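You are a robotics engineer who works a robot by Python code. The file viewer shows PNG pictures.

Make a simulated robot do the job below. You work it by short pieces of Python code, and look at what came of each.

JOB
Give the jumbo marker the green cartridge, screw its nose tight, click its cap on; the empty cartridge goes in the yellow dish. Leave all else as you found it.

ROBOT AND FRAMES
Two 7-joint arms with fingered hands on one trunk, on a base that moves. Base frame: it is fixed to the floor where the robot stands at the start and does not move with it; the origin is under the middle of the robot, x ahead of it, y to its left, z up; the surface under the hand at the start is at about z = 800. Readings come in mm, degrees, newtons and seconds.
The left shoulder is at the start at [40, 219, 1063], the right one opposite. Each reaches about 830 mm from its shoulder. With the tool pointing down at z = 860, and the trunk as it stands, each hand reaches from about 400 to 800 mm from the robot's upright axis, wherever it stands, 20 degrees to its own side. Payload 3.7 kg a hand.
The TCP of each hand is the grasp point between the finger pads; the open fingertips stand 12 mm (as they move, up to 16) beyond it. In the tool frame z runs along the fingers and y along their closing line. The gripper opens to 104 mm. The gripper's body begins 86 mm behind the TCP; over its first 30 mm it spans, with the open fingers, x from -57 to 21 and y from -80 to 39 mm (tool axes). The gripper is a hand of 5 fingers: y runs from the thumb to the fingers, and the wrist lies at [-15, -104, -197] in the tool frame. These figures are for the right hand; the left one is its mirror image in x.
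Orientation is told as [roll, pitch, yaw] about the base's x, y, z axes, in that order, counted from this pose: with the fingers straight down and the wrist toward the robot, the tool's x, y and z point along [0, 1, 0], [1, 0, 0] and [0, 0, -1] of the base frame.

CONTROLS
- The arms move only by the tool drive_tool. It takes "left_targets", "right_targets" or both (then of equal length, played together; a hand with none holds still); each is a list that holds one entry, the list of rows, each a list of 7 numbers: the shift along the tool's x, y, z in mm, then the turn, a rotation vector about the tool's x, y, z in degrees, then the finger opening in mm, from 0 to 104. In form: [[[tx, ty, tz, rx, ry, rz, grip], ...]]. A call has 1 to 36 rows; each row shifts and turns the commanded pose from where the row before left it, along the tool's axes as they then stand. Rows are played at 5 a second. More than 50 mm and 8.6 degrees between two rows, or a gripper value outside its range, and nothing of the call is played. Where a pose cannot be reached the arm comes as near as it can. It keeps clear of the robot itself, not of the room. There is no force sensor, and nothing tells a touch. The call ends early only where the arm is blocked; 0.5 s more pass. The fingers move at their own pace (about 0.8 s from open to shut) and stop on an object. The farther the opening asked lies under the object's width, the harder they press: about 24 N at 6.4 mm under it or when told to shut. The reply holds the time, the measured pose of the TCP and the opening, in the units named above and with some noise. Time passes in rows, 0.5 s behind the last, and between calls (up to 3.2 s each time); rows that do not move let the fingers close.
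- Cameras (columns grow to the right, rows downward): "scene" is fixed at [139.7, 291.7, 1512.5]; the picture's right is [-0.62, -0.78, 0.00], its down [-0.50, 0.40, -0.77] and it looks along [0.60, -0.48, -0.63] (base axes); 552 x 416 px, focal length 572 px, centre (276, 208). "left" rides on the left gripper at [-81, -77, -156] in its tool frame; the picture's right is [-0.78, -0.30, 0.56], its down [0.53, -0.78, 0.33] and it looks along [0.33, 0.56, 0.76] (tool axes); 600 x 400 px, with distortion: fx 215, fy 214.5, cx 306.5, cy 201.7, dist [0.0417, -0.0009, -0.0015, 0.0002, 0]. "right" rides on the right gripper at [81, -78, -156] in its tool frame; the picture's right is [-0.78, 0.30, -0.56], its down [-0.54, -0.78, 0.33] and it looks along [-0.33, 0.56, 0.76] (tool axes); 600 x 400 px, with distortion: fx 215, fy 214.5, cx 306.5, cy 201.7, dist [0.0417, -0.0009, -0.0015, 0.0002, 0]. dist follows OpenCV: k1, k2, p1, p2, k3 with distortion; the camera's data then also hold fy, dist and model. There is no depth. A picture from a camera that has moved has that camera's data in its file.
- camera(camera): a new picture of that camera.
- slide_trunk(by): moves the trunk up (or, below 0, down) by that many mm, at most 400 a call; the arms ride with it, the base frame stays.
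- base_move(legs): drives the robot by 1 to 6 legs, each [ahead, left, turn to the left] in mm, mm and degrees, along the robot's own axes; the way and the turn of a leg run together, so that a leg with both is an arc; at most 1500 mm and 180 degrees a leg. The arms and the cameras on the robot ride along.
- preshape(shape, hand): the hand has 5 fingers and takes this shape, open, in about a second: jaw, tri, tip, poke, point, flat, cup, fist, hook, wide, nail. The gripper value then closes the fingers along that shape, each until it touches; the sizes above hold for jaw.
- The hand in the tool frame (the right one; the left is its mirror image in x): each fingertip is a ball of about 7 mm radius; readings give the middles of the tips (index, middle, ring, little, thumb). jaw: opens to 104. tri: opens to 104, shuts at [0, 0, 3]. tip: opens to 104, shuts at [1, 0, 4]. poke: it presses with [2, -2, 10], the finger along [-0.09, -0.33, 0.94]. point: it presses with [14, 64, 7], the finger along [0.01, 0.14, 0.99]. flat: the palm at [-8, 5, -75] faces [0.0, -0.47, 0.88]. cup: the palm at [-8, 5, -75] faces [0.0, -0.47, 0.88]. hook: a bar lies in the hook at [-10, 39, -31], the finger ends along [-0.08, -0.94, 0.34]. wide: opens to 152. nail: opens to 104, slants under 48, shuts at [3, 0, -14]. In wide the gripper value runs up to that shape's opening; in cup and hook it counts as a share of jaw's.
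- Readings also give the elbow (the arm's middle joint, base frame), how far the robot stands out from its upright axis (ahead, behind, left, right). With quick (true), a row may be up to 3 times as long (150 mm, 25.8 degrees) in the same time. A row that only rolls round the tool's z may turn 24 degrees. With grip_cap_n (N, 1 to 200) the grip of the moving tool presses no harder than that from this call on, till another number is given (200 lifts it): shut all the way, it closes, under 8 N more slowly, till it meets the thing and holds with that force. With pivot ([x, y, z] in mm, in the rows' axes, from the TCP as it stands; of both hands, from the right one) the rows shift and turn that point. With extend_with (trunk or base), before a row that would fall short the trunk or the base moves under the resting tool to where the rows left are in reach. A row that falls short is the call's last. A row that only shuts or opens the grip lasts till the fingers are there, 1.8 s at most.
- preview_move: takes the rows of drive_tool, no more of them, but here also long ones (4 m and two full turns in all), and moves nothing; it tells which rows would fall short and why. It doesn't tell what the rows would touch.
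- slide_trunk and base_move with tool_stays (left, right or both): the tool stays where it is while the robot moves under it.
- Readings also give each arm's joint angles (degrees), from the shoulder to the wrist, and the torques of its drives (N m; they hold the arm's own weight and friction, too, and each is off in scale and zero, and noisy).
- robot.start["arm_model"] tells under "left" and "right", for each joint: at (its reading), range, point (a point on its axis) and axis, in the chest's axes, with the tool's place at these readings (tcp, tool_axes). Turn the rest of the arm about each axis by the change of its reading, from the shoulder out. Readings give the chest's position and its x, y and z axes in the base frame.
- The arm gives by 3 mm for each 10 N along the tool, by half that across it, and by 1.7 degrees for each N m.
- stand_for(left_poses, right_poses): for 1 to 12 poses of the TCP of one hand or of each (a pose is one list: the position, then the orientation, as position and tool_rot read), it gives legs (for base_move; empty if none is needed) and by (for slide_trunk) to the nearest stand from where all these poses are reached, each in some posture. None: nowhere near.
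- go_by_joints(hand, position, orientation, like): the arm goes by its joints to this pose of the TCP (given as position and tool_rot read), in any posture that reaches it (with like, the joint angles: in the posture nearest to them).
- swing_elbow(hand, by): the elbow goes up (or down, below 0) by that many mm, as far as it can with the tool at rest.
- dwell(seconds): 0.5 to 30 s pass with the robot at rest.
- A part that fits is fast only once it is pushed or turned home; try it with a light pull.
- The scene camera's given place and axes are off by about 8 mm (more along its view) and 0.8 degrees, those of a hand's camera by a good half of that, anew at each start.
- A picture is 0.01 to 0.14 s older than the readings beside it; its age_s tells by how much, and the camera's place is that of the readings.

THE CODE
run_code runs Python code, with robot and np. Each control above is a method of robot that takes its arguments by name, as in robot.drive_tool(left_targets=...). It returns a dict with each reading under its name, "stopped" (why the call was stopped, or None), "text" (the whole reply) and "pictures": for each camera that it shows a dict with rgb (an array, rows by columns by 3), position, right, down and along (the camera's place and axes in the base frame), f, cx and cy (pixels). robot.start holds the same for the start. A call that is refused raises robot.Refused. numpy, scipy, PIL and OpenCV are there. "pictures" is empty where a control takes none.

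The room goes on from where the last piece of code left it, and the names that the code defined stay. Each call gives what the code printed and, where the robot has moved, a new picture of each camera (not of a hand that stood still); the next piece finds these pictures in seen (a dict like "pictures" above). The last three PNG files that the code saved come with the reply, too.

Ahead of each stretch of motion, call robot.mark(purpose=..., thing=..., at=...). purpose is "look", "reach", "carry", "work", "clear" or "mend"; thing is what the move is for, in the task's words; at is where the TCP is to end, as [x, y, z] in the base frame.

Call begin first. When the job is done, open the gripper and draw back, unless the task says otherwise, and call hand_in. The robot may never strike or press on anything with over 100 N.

Request:
begin()

```text
The code runs in /workdir/runs/start0.
time: 0.0
left_position: [459.7, 204.8, 975.5]
left_tool_rot: [0.0, 0.1, 0.0]
left_width: 103.6
left_shape: jaw
left_fingertips: [[-6.3, 58.0, 2.9], [11.2, 59.4, 3.6], [28.0, 60.2, 0.4], [42.9, 56.1, -18.5], [-0.2, -59.0, 2.0]]
left_joint angles: [74.0, 48.5, -46.3, 122.1, 61.7, -105.5, 56.6]
left_joint torques: [11.93, 0.99, 5.25, -0.21, -0.37, 0.34, 0.01]
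left_elbow: [257.6, 445.3, 1014.2]
right_position: [523.0, -172.9, 1026.7]
right_tool_rot: [0.0, 0.2, 0.0]
right_width: 103.5
right_shape: jaw
right_fingertips: [[6.4, 57.8, 2.8], [-11.1, 59.5, 3.7], [-28.4, 59.2, 0.9], [-43.2, 57.5, -18.6], [0.6, -59.7, 2.5]]
right_joint angles: [85.3, 37.1, -51.6, 103.2, -120.1, 105.3, -129.3]
right_joint torques: [15.11, 1.57, 4.91, 0.9, -0.59, -0.61, -0.15]
right_elbow: [305.4, -396.2, 1053.4]
trunk travel left (down, up): [-300.0, 171.0]
robot x, y, heading: [3.4, 1.6, 0.1]
stands out: [599.0, 398.0, 523.0, 476.0]
chest position: [2.1, 0.6, 1062.6]
chest axes: [[1.0, 0.0, -0.0019], [0.0, 1.0, -0.0002], [0.0019, 0.0002, 1.0]]
at 0 s; pictures: scene, right, left
```

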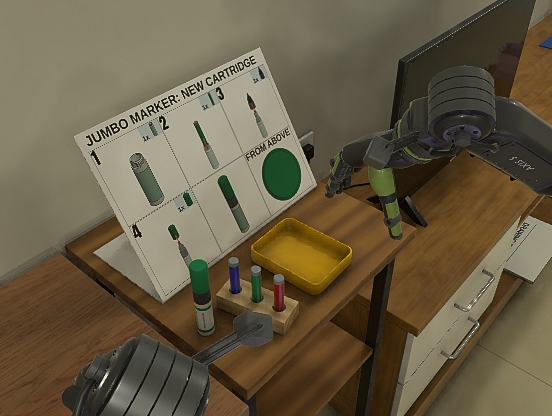

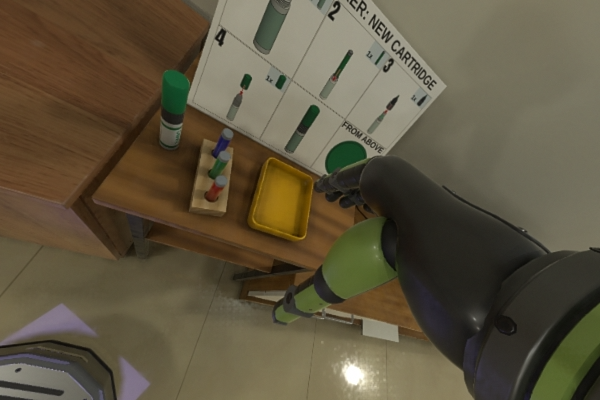

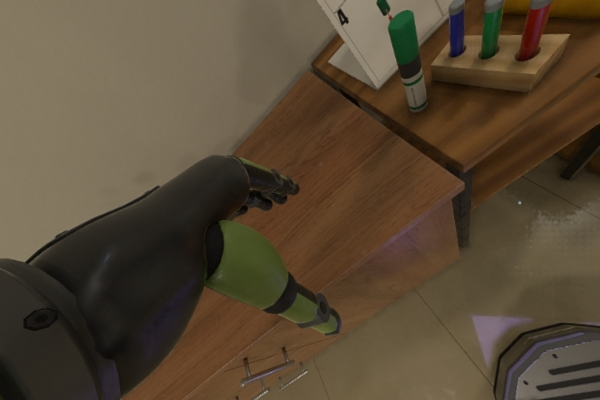

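```python
from PIL import Image
import cv2, json
st=robot.start
print(st.keys())
print(st['text'])
for k,p in st['pictures'].items():
    print(k,{a:b for a,b in p.items() if a!='rgb'})
def crop(p,box,s,name):
    im=Image.fromarray(p['rgb']).crop(box)
    im=im.resize((int(im.width*s),int(im.height*s)),Image.BICUBIC); im.save(name)
P=st['pictures']
crop(P['scene'],(60,40,360,350),4,'a.png')
crop(P['right'],(130,0,450,250),4,'b.png')
crop(P['left'],(330,0,600,140),5,'c.png')
print(st['arm_model'])
```

```text
dict_keys(['stopped', 'text', 'time', 'left_position', 'left_tool_rot', 'left_width', 'left_shape', 'left_fingertips', 'left_joint angles', 'left_joint torques', 'left_elbow', 'right_position', 'right_tool_rot', 'right_width', 'right_shape', 'right_fingertips', 'right_joint angles', 'right_joint torques', 'right_elbow', 'trunk travel left (down, up)', 'robot x, y, heading', 'stands out', 'chest position', 'chest axes', 'pictures', 'arm_model'])
time: 0.0
left_position: [459.7, 204.8, 975.5]
left_tool_rot: [0.0, 0.1, 0.0]
left_width: 103.6
left_shape: jaw
left_fingertips: [[-6.3, 58.0, 2.9], [11.2, 59.4, 3.6], [28.0, 60.2, 0.4], [42.9, 56.1, -18.5], [-0.2, -59.0, 2.0]]
left_joint angles: [74.0, 48.5, -46.3, 122.1, 61.7, -105.5, 56.6]
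left_joint torques: [11.93, 0.99, 5.25, -0.21, -0.37, 0.34, 0.01]
left_elbow: [257.6, 445.3, 1014.2]
right_position: [523.0, -172.9, 1026.7]
right_tool_rot: [0.0, 0.2, 0.0]
right_width: 103.5
right_shape: jaw
right_fingertips: [[6.4, 57.8, 2.8], [-11.1, 59.5, 3.7], [-28.4, 59.2, 0.9], [-43.2, 57.5, -18.6], [0.6, -59.7, 2.5]]
right_joint angles: [85.3, 37.1, -51.6, 103.2, -120.1, 105.3, -129.3]
right_joint torques: [15.11, 1.57, 4.91, 0.9, -0.59, -0.61, -0.15]
right_elbow: [305.4, -396.2, 1053.4]
trunk travel left (down, up): [-300.0, 171.0]
robot x, y, heading: [3.4, 1.6, 0.1]
stands out: [599.0, 398.0, 523.0, 476.0]
chest position: [2.1, 0.6, 1062.6]
chest axes: [[1.0, 0.0, -0.0019], [0.0, 1.0, -0.0002], [0.0019, 0.0002, 1.0]]
scene {'position': array([ 139.7,  291.7, 1512.5]), 'right': array([-0.6238, -0.7816,  0.    ]), 'down': array([-0.4961,  0.3959, -0.7728]), 'along': array([ 0.604 , -0.482 , -0.6347]), 'f': 571.5, 'cx': 276.0, 'cy': 208.0, 'age_s': 0.09}
right {'position': array([ 446.7,  -89.7, 1181.4]), 'right': array([ 0.2972, -0.776 ,  0.5563]), 'down': array([-0.7773, -0.535 , -0.3311]), 'along': array([ 0.5545, -0.3341, -0.7622]), 'f': 215.0, 'cx': 306.5, 'cy': 201.7, 'fy': 214.5, 'dist': array([ 0.0417, -0.0009, -0.0015,  0.0002,  0.    ]), 'model': 'radial', 'age_s': 0.042}
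left {'position': array([ 380.1,  124. , 1131.7]), 'right': array([-0.2964, -0.7767, -0.5558]), 'down': array([-0.7778,  0.5341, -0.3314]), 'along': array([ 0.5542,  0.334 , -0.7624]), 'f': 215.0, 'cx': 306.5, 'cy': 201.7, 'fy': 214.5, 'dist': array([ 0.0417, -0.0009, -0.0015,  0.0002,  0.    ]), 'model': 'radial', 'age_s': 0.031}
{'left': {'at': [74.03, 48.5, -46.31, 122.09, 61.67, -105.48, 56.57], 'range': [[-66.0, 170.0], [-23.0, 147.0], [-147.0, 147.0], [2.0, 144.0], [-164.0, 164.0], [-115.0, 115.0], [-172.0, 172.0]], 'point': [[38.0, 150.4, 0.7], [38.0, 218.9, 0.7], [98.6, 290.1, -16.5], [254.4, 446.9, -46.4], [297.3, 379.1, 6.0], [349.6, 219.1, 112.3], [382.8, 219.1, 68.4]], 'axis': [[0.0, -1.0, -0.0002], [0.2734, -0.0002, 0.9619], [-0.6374, -0.749, 0.181], [0.2999, -0.4575, -0.8371], [-0.2627, 0.8039, -0.5335], [-0.6649, -0.5515, -0.5036], [-0.6037, -0.0002, 0.7972]], 'slides': [False, False, False, False, False, False, False], 'tcp': [454.5, 204.1, -84.7], 'tool_axes': [[-0.0007, 1.0, -0.0003], [1.0, 0.0007, 0.0023], [0.0023, -0.0003, -1.0]]}, 'right': {'at': [85.25, 37.12, -51.65, 103.18, -120.09, 105.33, -129.29], 'range': [[-66.0, 170.0], [-23.0, 147.0], [-147.0, 147.0], [2.0, 144.0], [-164.0, 164.0], [-115.0, 115.0], [-172.0, 172.0]], 'point': [[38.0, -150.9, 0.6], [38.0, -219.4, 0.6], [113.6, -276.8, -5.5], [300.5, -398.3, -8.3], [349.0, -337.3, 47.4], [414.1, -188.7, 162.8], [447.3, -188.7, 119.0]], 'axis': [[0.0, -1.0, -0.0002], [-0.0809, 0.0002, -0.9967], [0.7947, -0.6035, -0.0647], [-0.3098, -0.4949, 0.8118], [0.327, 0.7463, 0.5798], [-0.6172, 0.6332, -0.467], [0.6038, 0.0005, -0.7972]], 'slides': [False, False, False, False, False, False, False], 'tcp': [519.0, -173.6, -34.1], 'tool_axes': [[-0.0003, 1.0, 0.0004], [1.0, 0.0003, 0.0025], [0.0025, 0.0004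, -1.0]]}}
at 0 s; pictures: a.png, b.png, c.png
```

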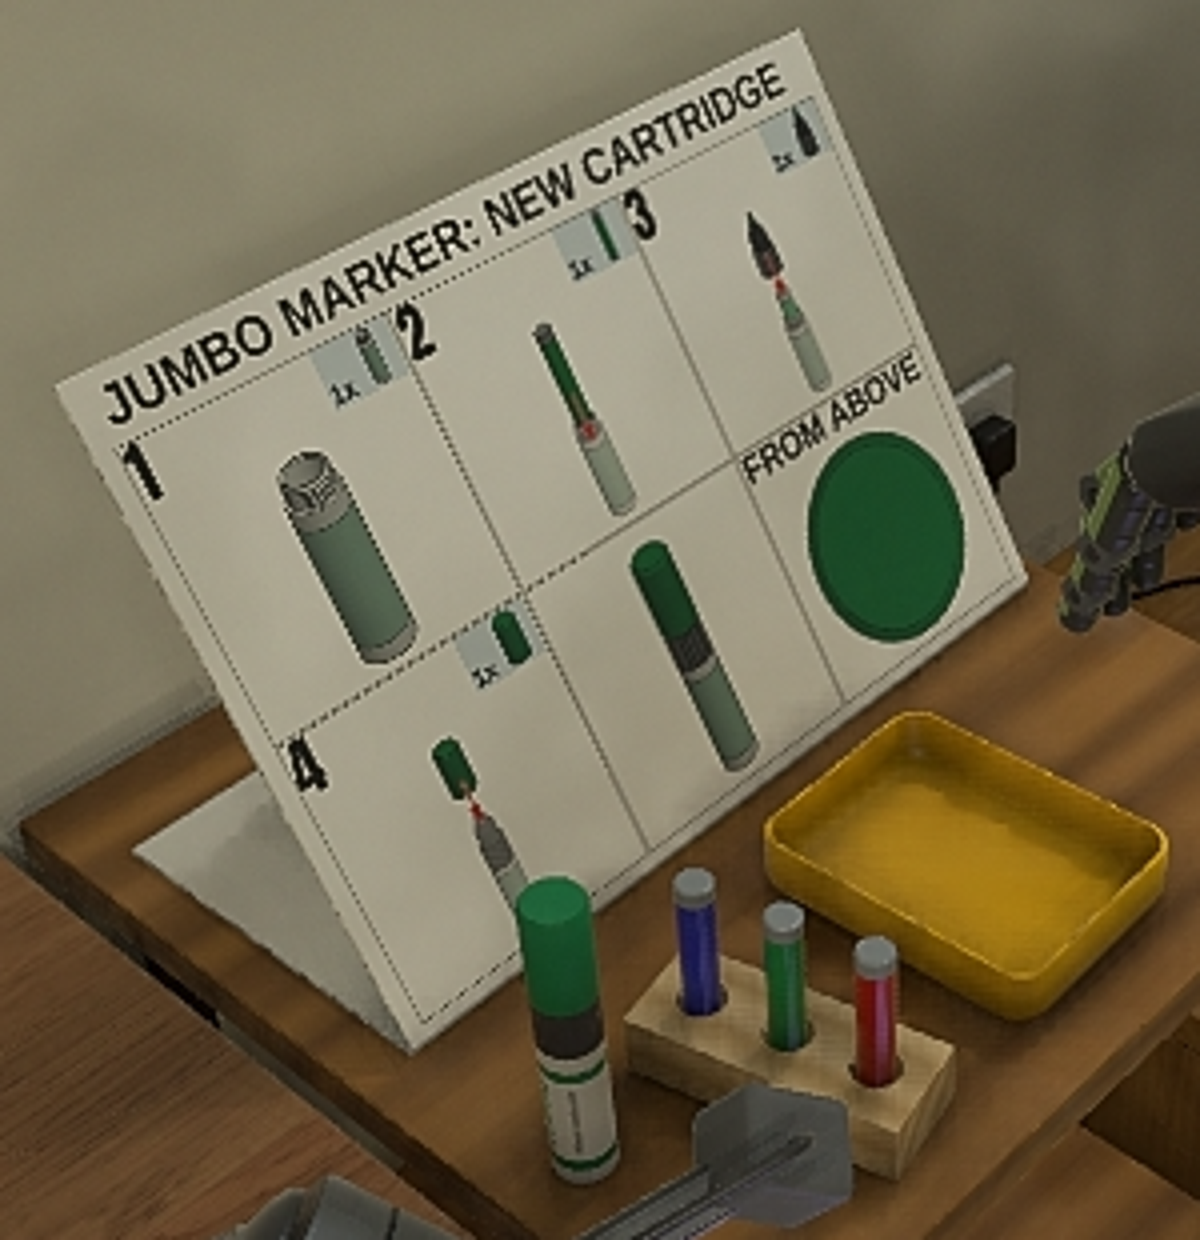

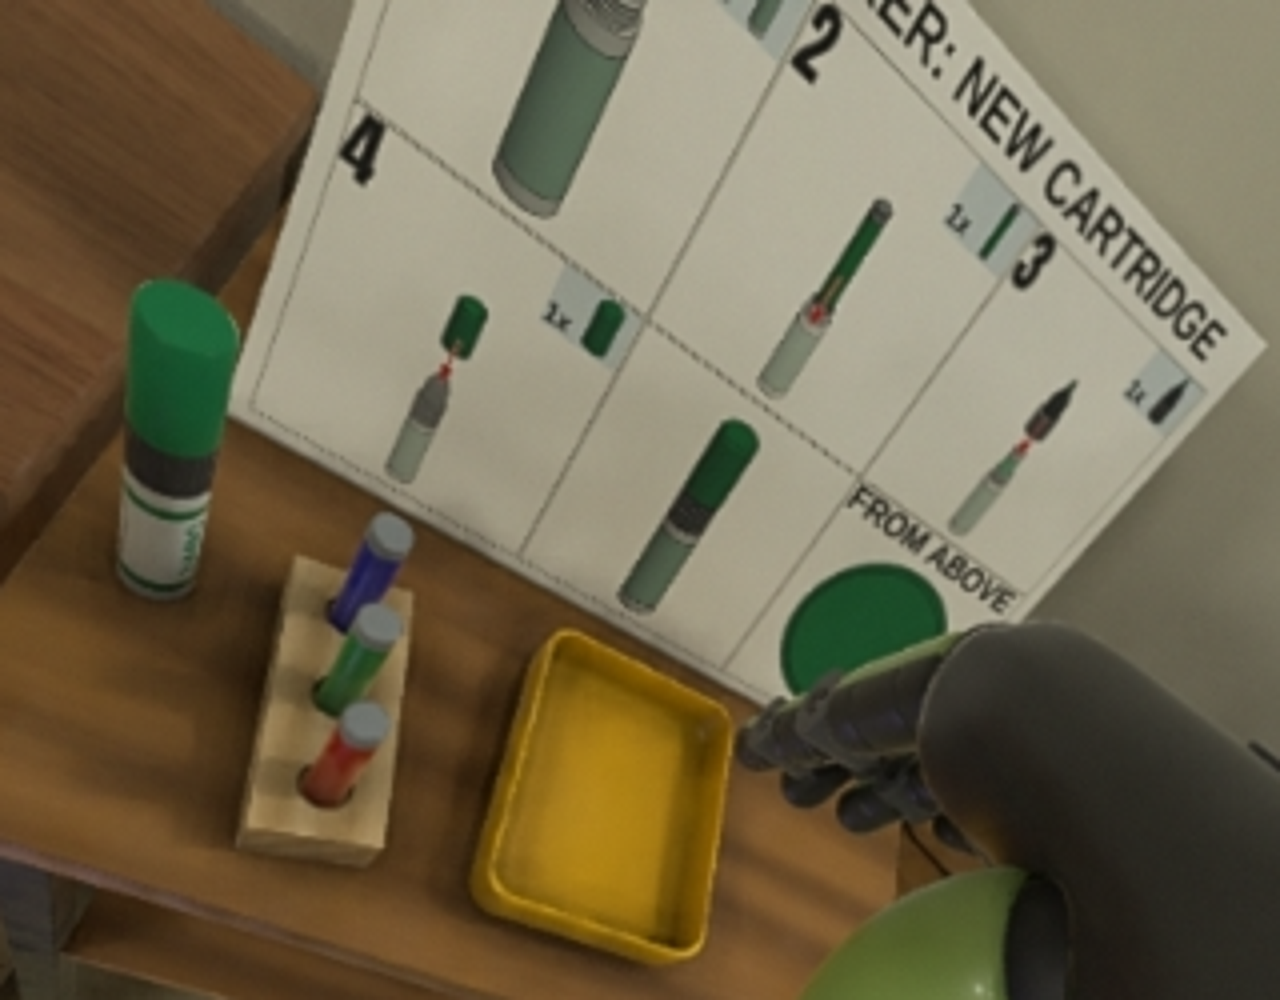

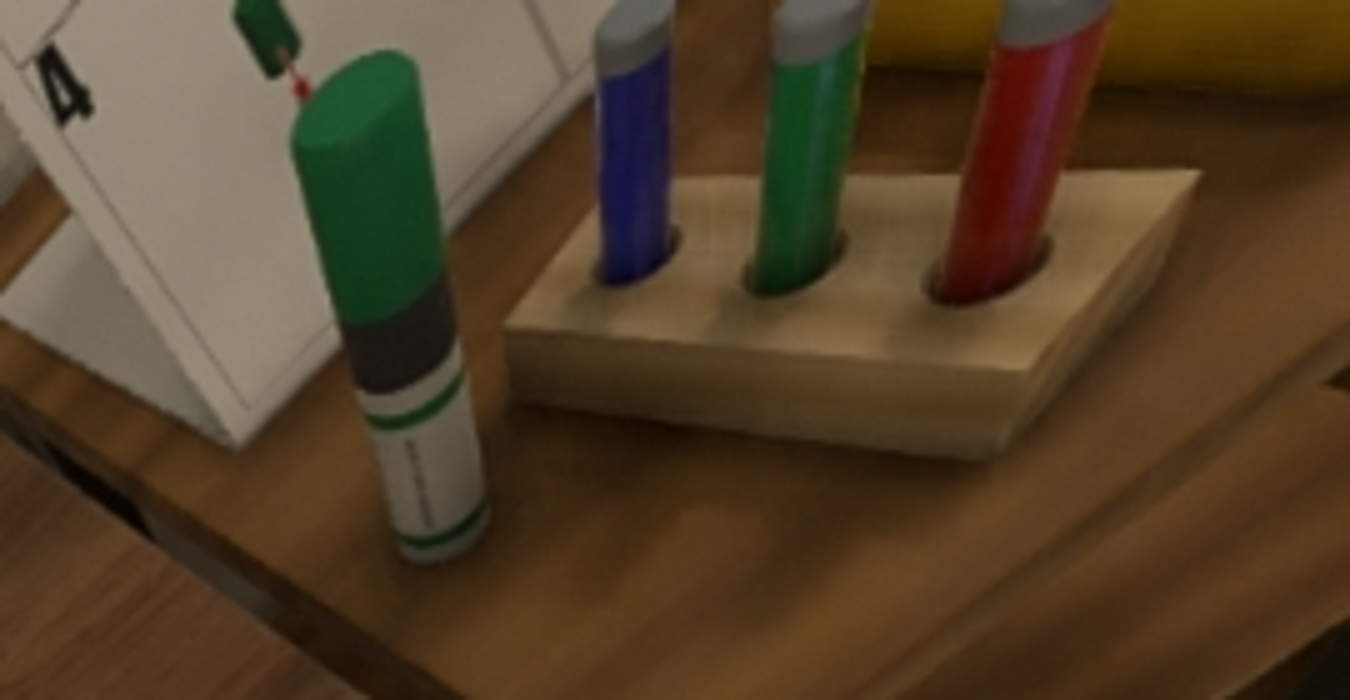

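```python
def avg(cam,n=8):
    ps=[robot.camera(camera=cam)['pictures'][cam] for i in range(n)]
    p=dict(ps[-1]); p['rgb']=np.mean([q['rgb'].astype(float) for q in ps],0).round().astype(np.uint8)
    for k in ['position','right','down','along']:
        p[k]=np.mean([q[k] for q in ps],0)
    return p
P0={c:avg(c) for c in ['scene','left','right']}
def ray(p,u,v):
    if 'dist' in p:
        K=np.array([[p['f'],0,p['cx']],[0,p['fy'],p['cy']],[0,0,1]])
        x,y=cv2.undistortPoints(np.array([[[u,v]]],float),K,np.array(p['dist'],float))[0,0]
    else:
        x=(u-p['cx'])/p['f']; y=(v-p['cy'])/p['f']
    d=x*np.array(p['right'])+y*np.array(p['down'])+np.array(p['along'])
    return np.array(p['position'],float),d/np.linalg.norm(d)
def proj(p,X):
    X=np.atleast_2d(np.array(X,float))-p['position']
    z=X@p['along']; x=X@p['right']/z; y=X@p['down']/z
    if 'dist' in p:
        k1,k2,p1,p2,k3=p['dist']; r2=x*x+y*y; f=1+k1*r2+k2*r2*r2+k3*r2**3
        xd=x*f+2*p1*x*y+p2*(r2+2*x*x); yd=y*f+p1*(r2+2*y*y)+2*p2*x*y
        return np.c_[p['f']*xd+p['cx'],p['fy']*yd+p['cy']]
    return np.c_[p['f']*x+p['cx'],p['f']*y+p['cy']]
def tri(obs):
    A=np.zeros((3,3));b=np.zeros(3);rs=[]
    for p,u,v in obs:
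        o,d=ray(p,u,v);M=np.eye(3)-np.outer(d,d);A+=M;b+=M@o;rs.append((o,M))
    X=np.linalg.solve(A,b)
    return X.round(1),[round(float(np.linalg.norm(M@(X-o))),1) for o,M in rs]
def onz(p,u,v,z):
    o,d=ray(p,u,v); return (o+d*(z-o[2])/d[2]).round(1)
from PIL import ImageDraw
def zoom(p,box,s,name,grid=10,pts=None,gain=1.0,lines=None):
    a=np.clip(255*(p['rgb']/255.)**(1/gain),0,255).astype(np.uint8)
    im=Image.fromarray(a).crop(box)
    im=im.resize((int(im.width*s),int(im.height*s)),Image.BICUBIC)
    d=ImageDraw.Draw(im)
    if grid:
        for u in range((box[0]//grid+1)*grid,box[2],grid):
            x=(u-box[0]+.5)*s; d.line([x,0,x,8],fill=(255,255,0)); d.text((x+2,8),str(u),fill=(255,255,0))
        for v in range((box[1]//grid+1)*grid,box[3],grid):
            y=(v-box[1]+.5)*s; d.line([0,y,8,y],fill=(255,255,0)); d.text((10,y-4),str(v),fill=(255,255,0))
    if pts is not None:
        for u,v in pts:
            x=(u-box[0]+.5)*s;y=(v-box[1]+.5)*s
            d.ellipse([x-1.2,y-1.2,x+1.2,y+1.2],fill=(255,0,255))
    im.save(name)
zoom(P0['scene'],(170,240,310,350),9,'a.png',gain=1.3)
zoom(P0['right'],(145,60,255,225),8,'b.png',gain=1.3)
zoom(P0['scene'],(110,50,320,260),6,'c.png',gain=1.2)
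for c in P0: print(c,P0[c]['position'],P0[c]['along'])
print(robot.camera(camera='scene')['text'])
```

```text
scene [ 139.7  291.7 1512.5] [ 0.604  -0.482  -0.6347]
left [ 380.1  124.  1131.7] [ 0.5542  0.334  -0.7624]
right [ 446.7  -89.7 1181.4] [ 0.5545 -0.3341 -0.7622]
taken
at 0 s; pictures: a.png, b.png, c.png
```

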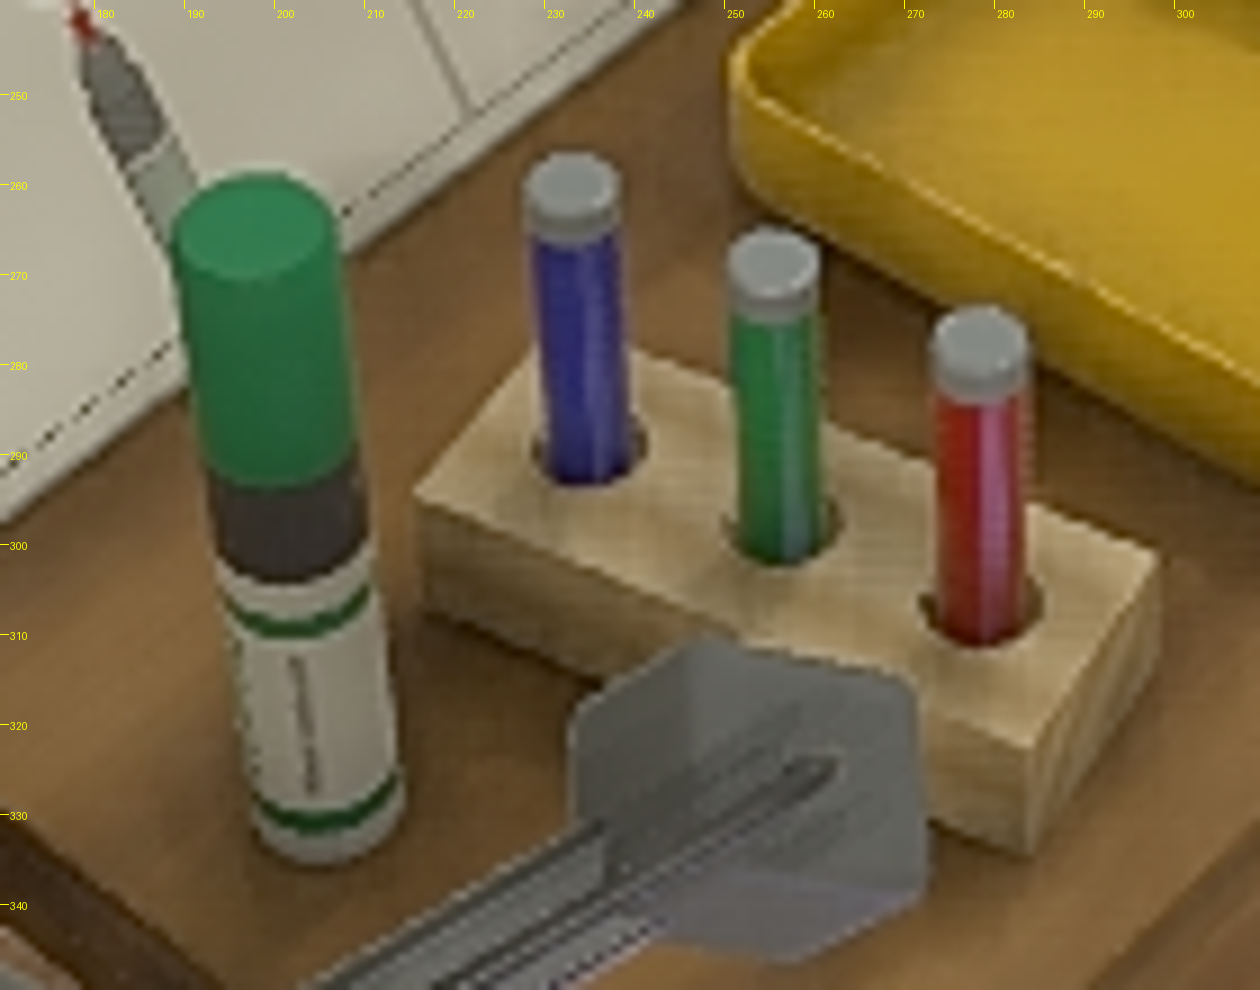

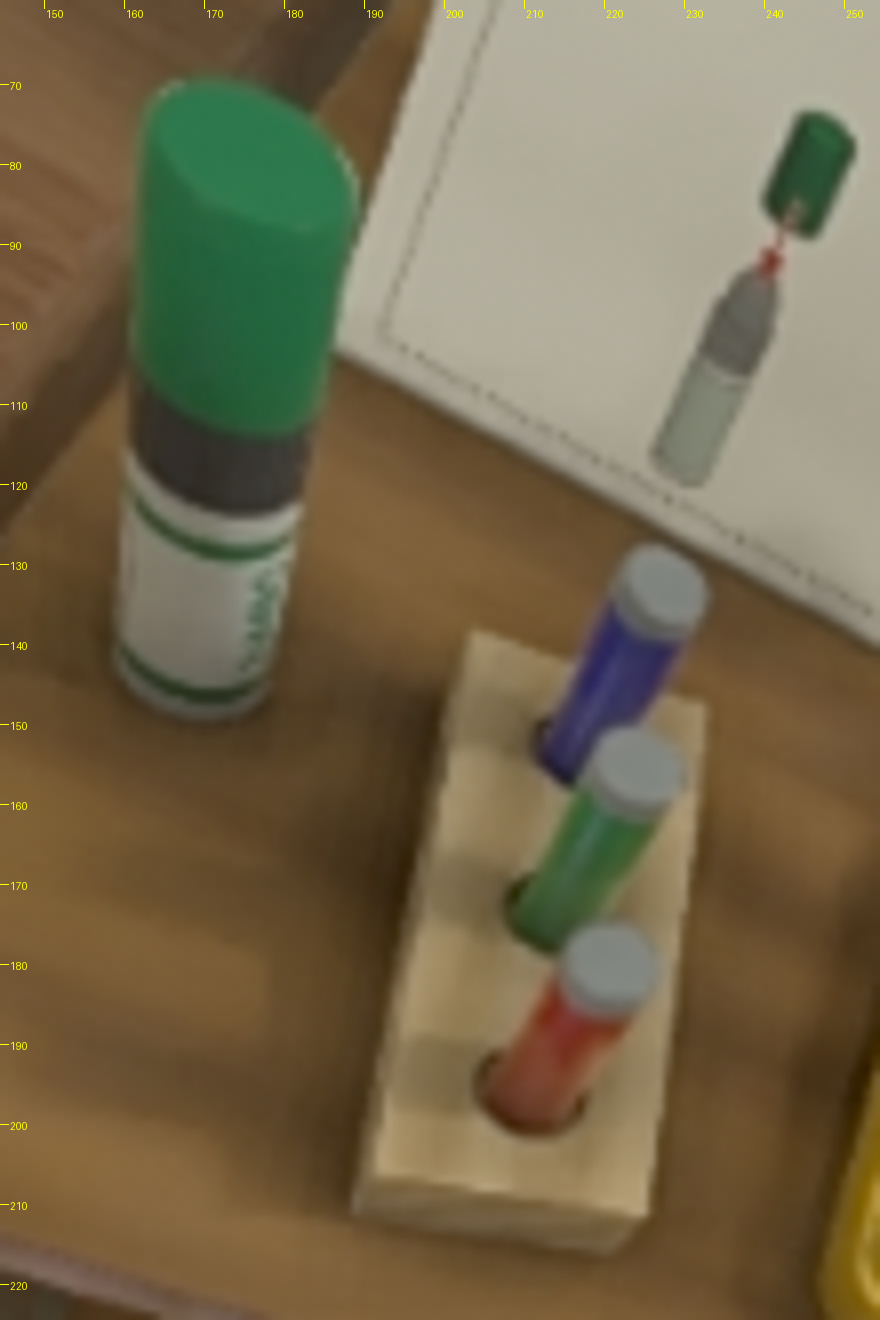

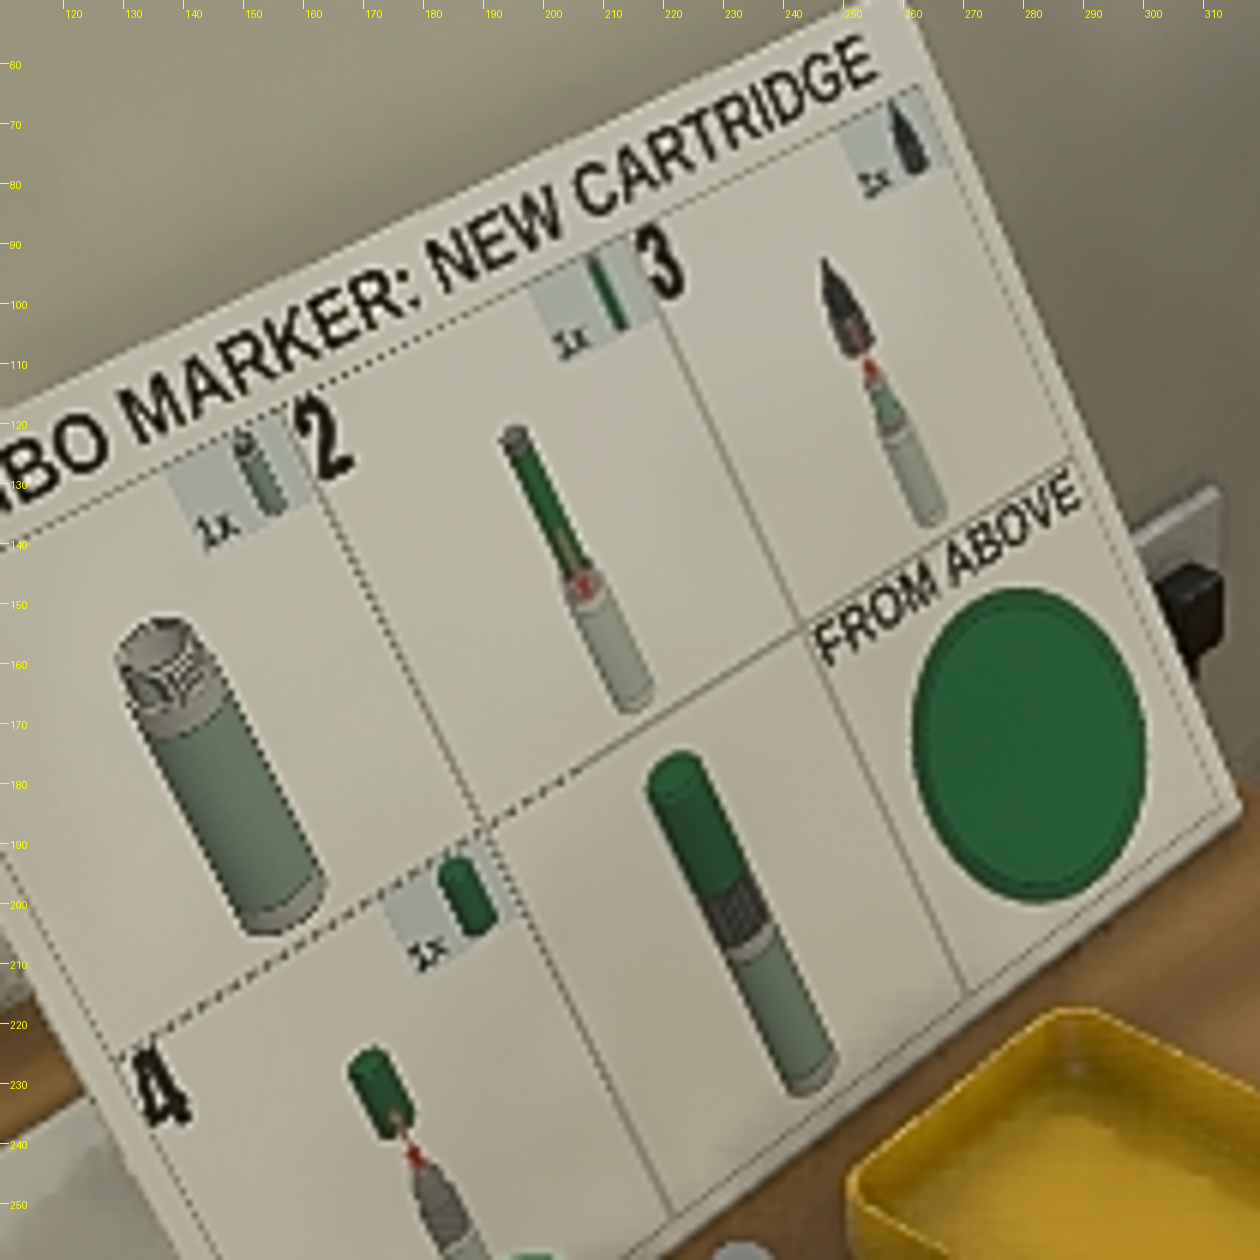

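```python
zoom(P0['left'],(370,0,580,130),7,'a.png',gain=1.5)
zoom(P0['right'],(80,40,400,290),4,'b.png',gain=1.3,grid=20)
zoom(P0['scene'],(50,170,430,416),3.5,'c.png',gain=1.3,grid=20)
S,R,L=P0['scene'],P0['right'],P0['left']
def z2(box,s,x,y): return (box[0]+x/s-.5, box[1]+y/s-.5)
bs=(170,240,310,350); br=(145,60,255,225); bl=(330,0,600,140)
print('captop',tri([(S,*z2(bs,9,254,225)),(R,*z2(br,8,250,153)),(L,*z2(bl,5,356,100))]))
print('captop SR',tri([(S,*z2(bs,9,254,225)),(R,*z2(br,8,250,153))]))
print('captop LR',tri([(L,*z2(bl,5,356,100)),(R,*z2(br,8,250,153))]))
print('blue',tri([(S,*z2(bs,9,572,185)),(R,*z2(br,8,662,585))]))
print('green',tri([(S,*z2(bs,9,773,262)),(R,*z2(br,8,637,765))]))
print('red',tri([(S,*z2(bs,9,980,342)),(R,*z2(br,8,610,962))]))
print('rack corner far-left',tri([(S,*z2(bs,9,413,492)),(R,*z2(br,8,472,630)),(L,*z2(bl,5,505,326))]))
print('rack corner near-left',tri([(S,*z2(bs,9,1030,742)),(R,*z2(br,8,370,1172)),(L,*z2(bl,5,1030,369))]))
print('rack corner near-right',tri([(S,*z2(bs,9,1160,555)),(R,*z2(br,8,648,1215)),(L,*z2(bl,5,1202,172))]))
print('rack corner near-left bottom',tri([(S,*z2(bs,9,1030,858)),(R,*z2(br,8,352,1212)),(L,*z2(bl,5,990,460))]))
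```

```text
captop (array([653.1,  18.7, 946. ]), [5.1, 3.2, 4.8])
captop SR (array([657.6,  21.2, 941.6]), [2.8, 2.8])
captop LR (array([650.2,  16.3, 950.4]), [2.6, 2.6])
blue (array([676.6, -49.9, 891.9]), [2.9, 2.9])
green (array([640. , -65.7, 891.1]), [2.1, 2.1])
red (array([603.4, -81.7, 890.2]), [1.4, 1.4])
rack corner far-left (array([682.2, -20.2, 832.3]), [4.5, 4.5, 4.9])
rack corner near-left (array([566.4, -68.2, 834.7]), [3.9, 4.0, 6.1])
rack corner near-right (array([ 586.1, -113.7,  833.2]), [4.5, 4.5, 6.2])
rack corner near-left bottom (array([568.1, -68.5, 803.4]), [3.6, 4.6, 5.5])
at 0 s; pictures: a.png, b.png, c.png
```

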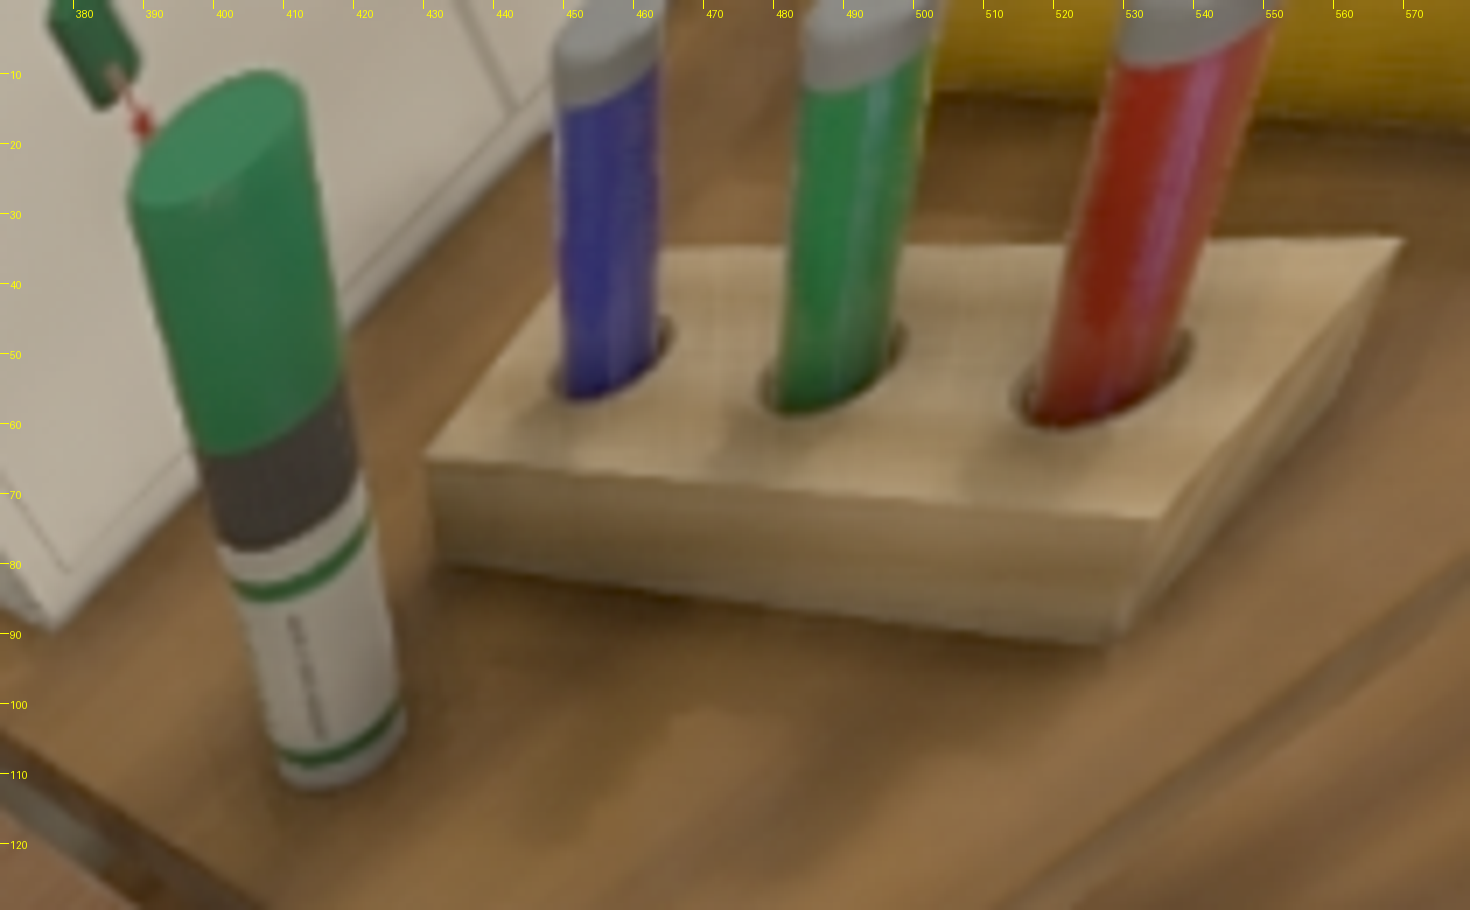

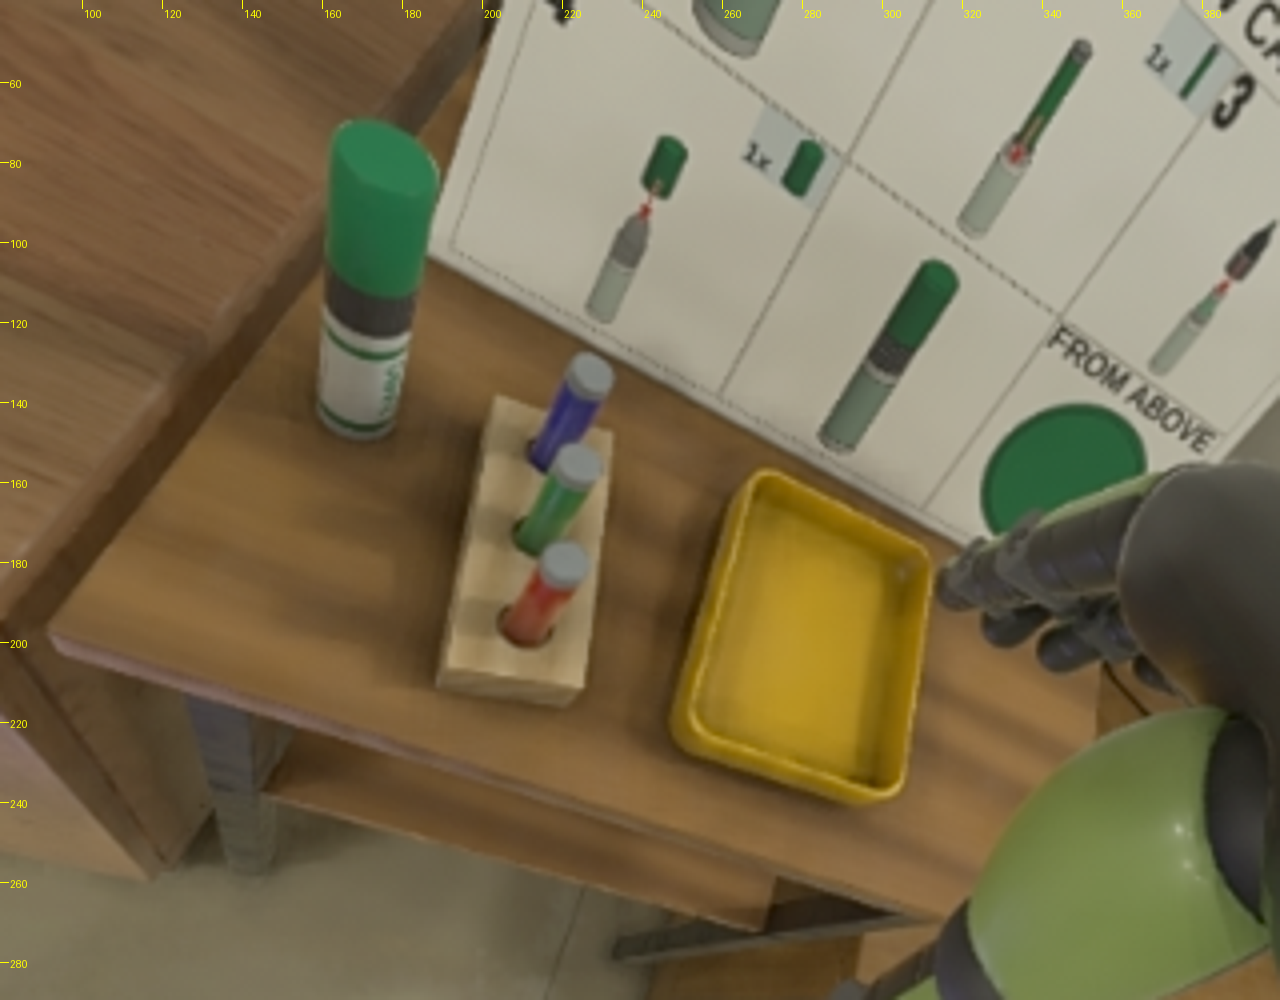

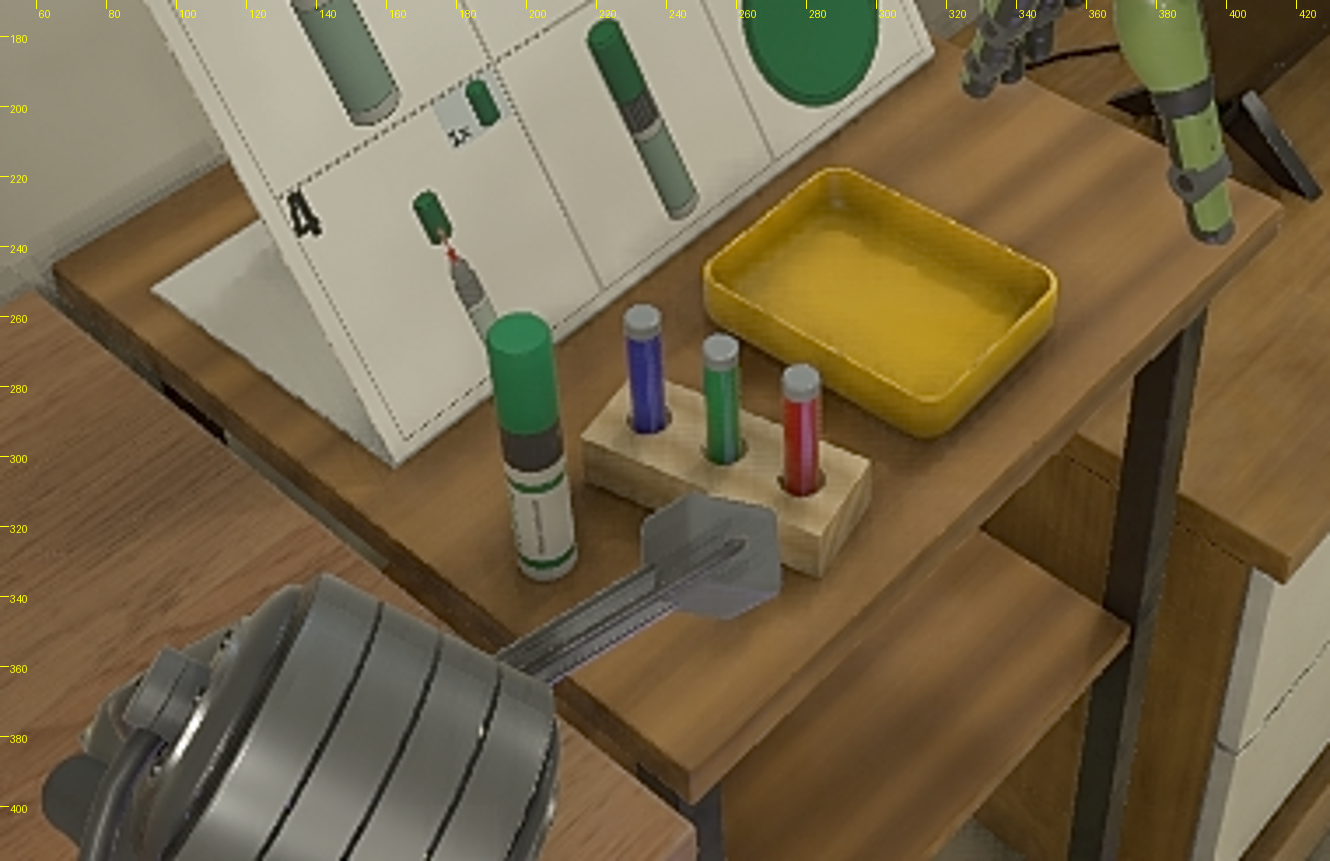

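```python
zoom(S,(300,50,552,260),5.5,'a.png',gain=1.6,grid=20)
from scipy.spatial.transform import Rotation as Rot
R0=np.array([[0,1,0],[1,0,0],[0,0,-1.]]).T
def Rm(rpy): return Rot.from_euler('xyz',rpy,degrees=True).as_matrix()@R0
def rpy(M): return Rot.from_matrix(M@R0.T).as_euler('xyz',degrees=True)
def tips(r,h): return np.array(r[h+'_position'])+np.array(r[h+'_fingertips'])@Rm(r[h+'_tool_rot']).T
print(proj(S,tips(st,'right')).round(1)); print(proj(R,tips(st,'right')).round(1)); print(proj(L,tips(st,'left')).round(1))
zoom(R,(250,130,450,340),6,'b.png',gain=1.6,pts=proj(R,tips(st,'right')))
zoom(L,(180,130,380,350),6,'c.png',gain=1.6,pts=proj(L,tips(st,'left')))
```

```text
[[335.5 191.9]
 [343.7 187.1]
 [352.7 181. ]
 [362.2 166.6]
 [402.1 233.8]]
[[317.9 191.1]
 [330.4 199.3]
 [343.9 207.2]
 [367.2 210.2]
 [281.1 317. ]]
[[296.7 187.7]
 [284.2 196.1]
 [270.7 202.9]
 [248.4 207.7]
 [332.7 309.9]]
at 0 s; pictures: a.png, b.png, c.png
```

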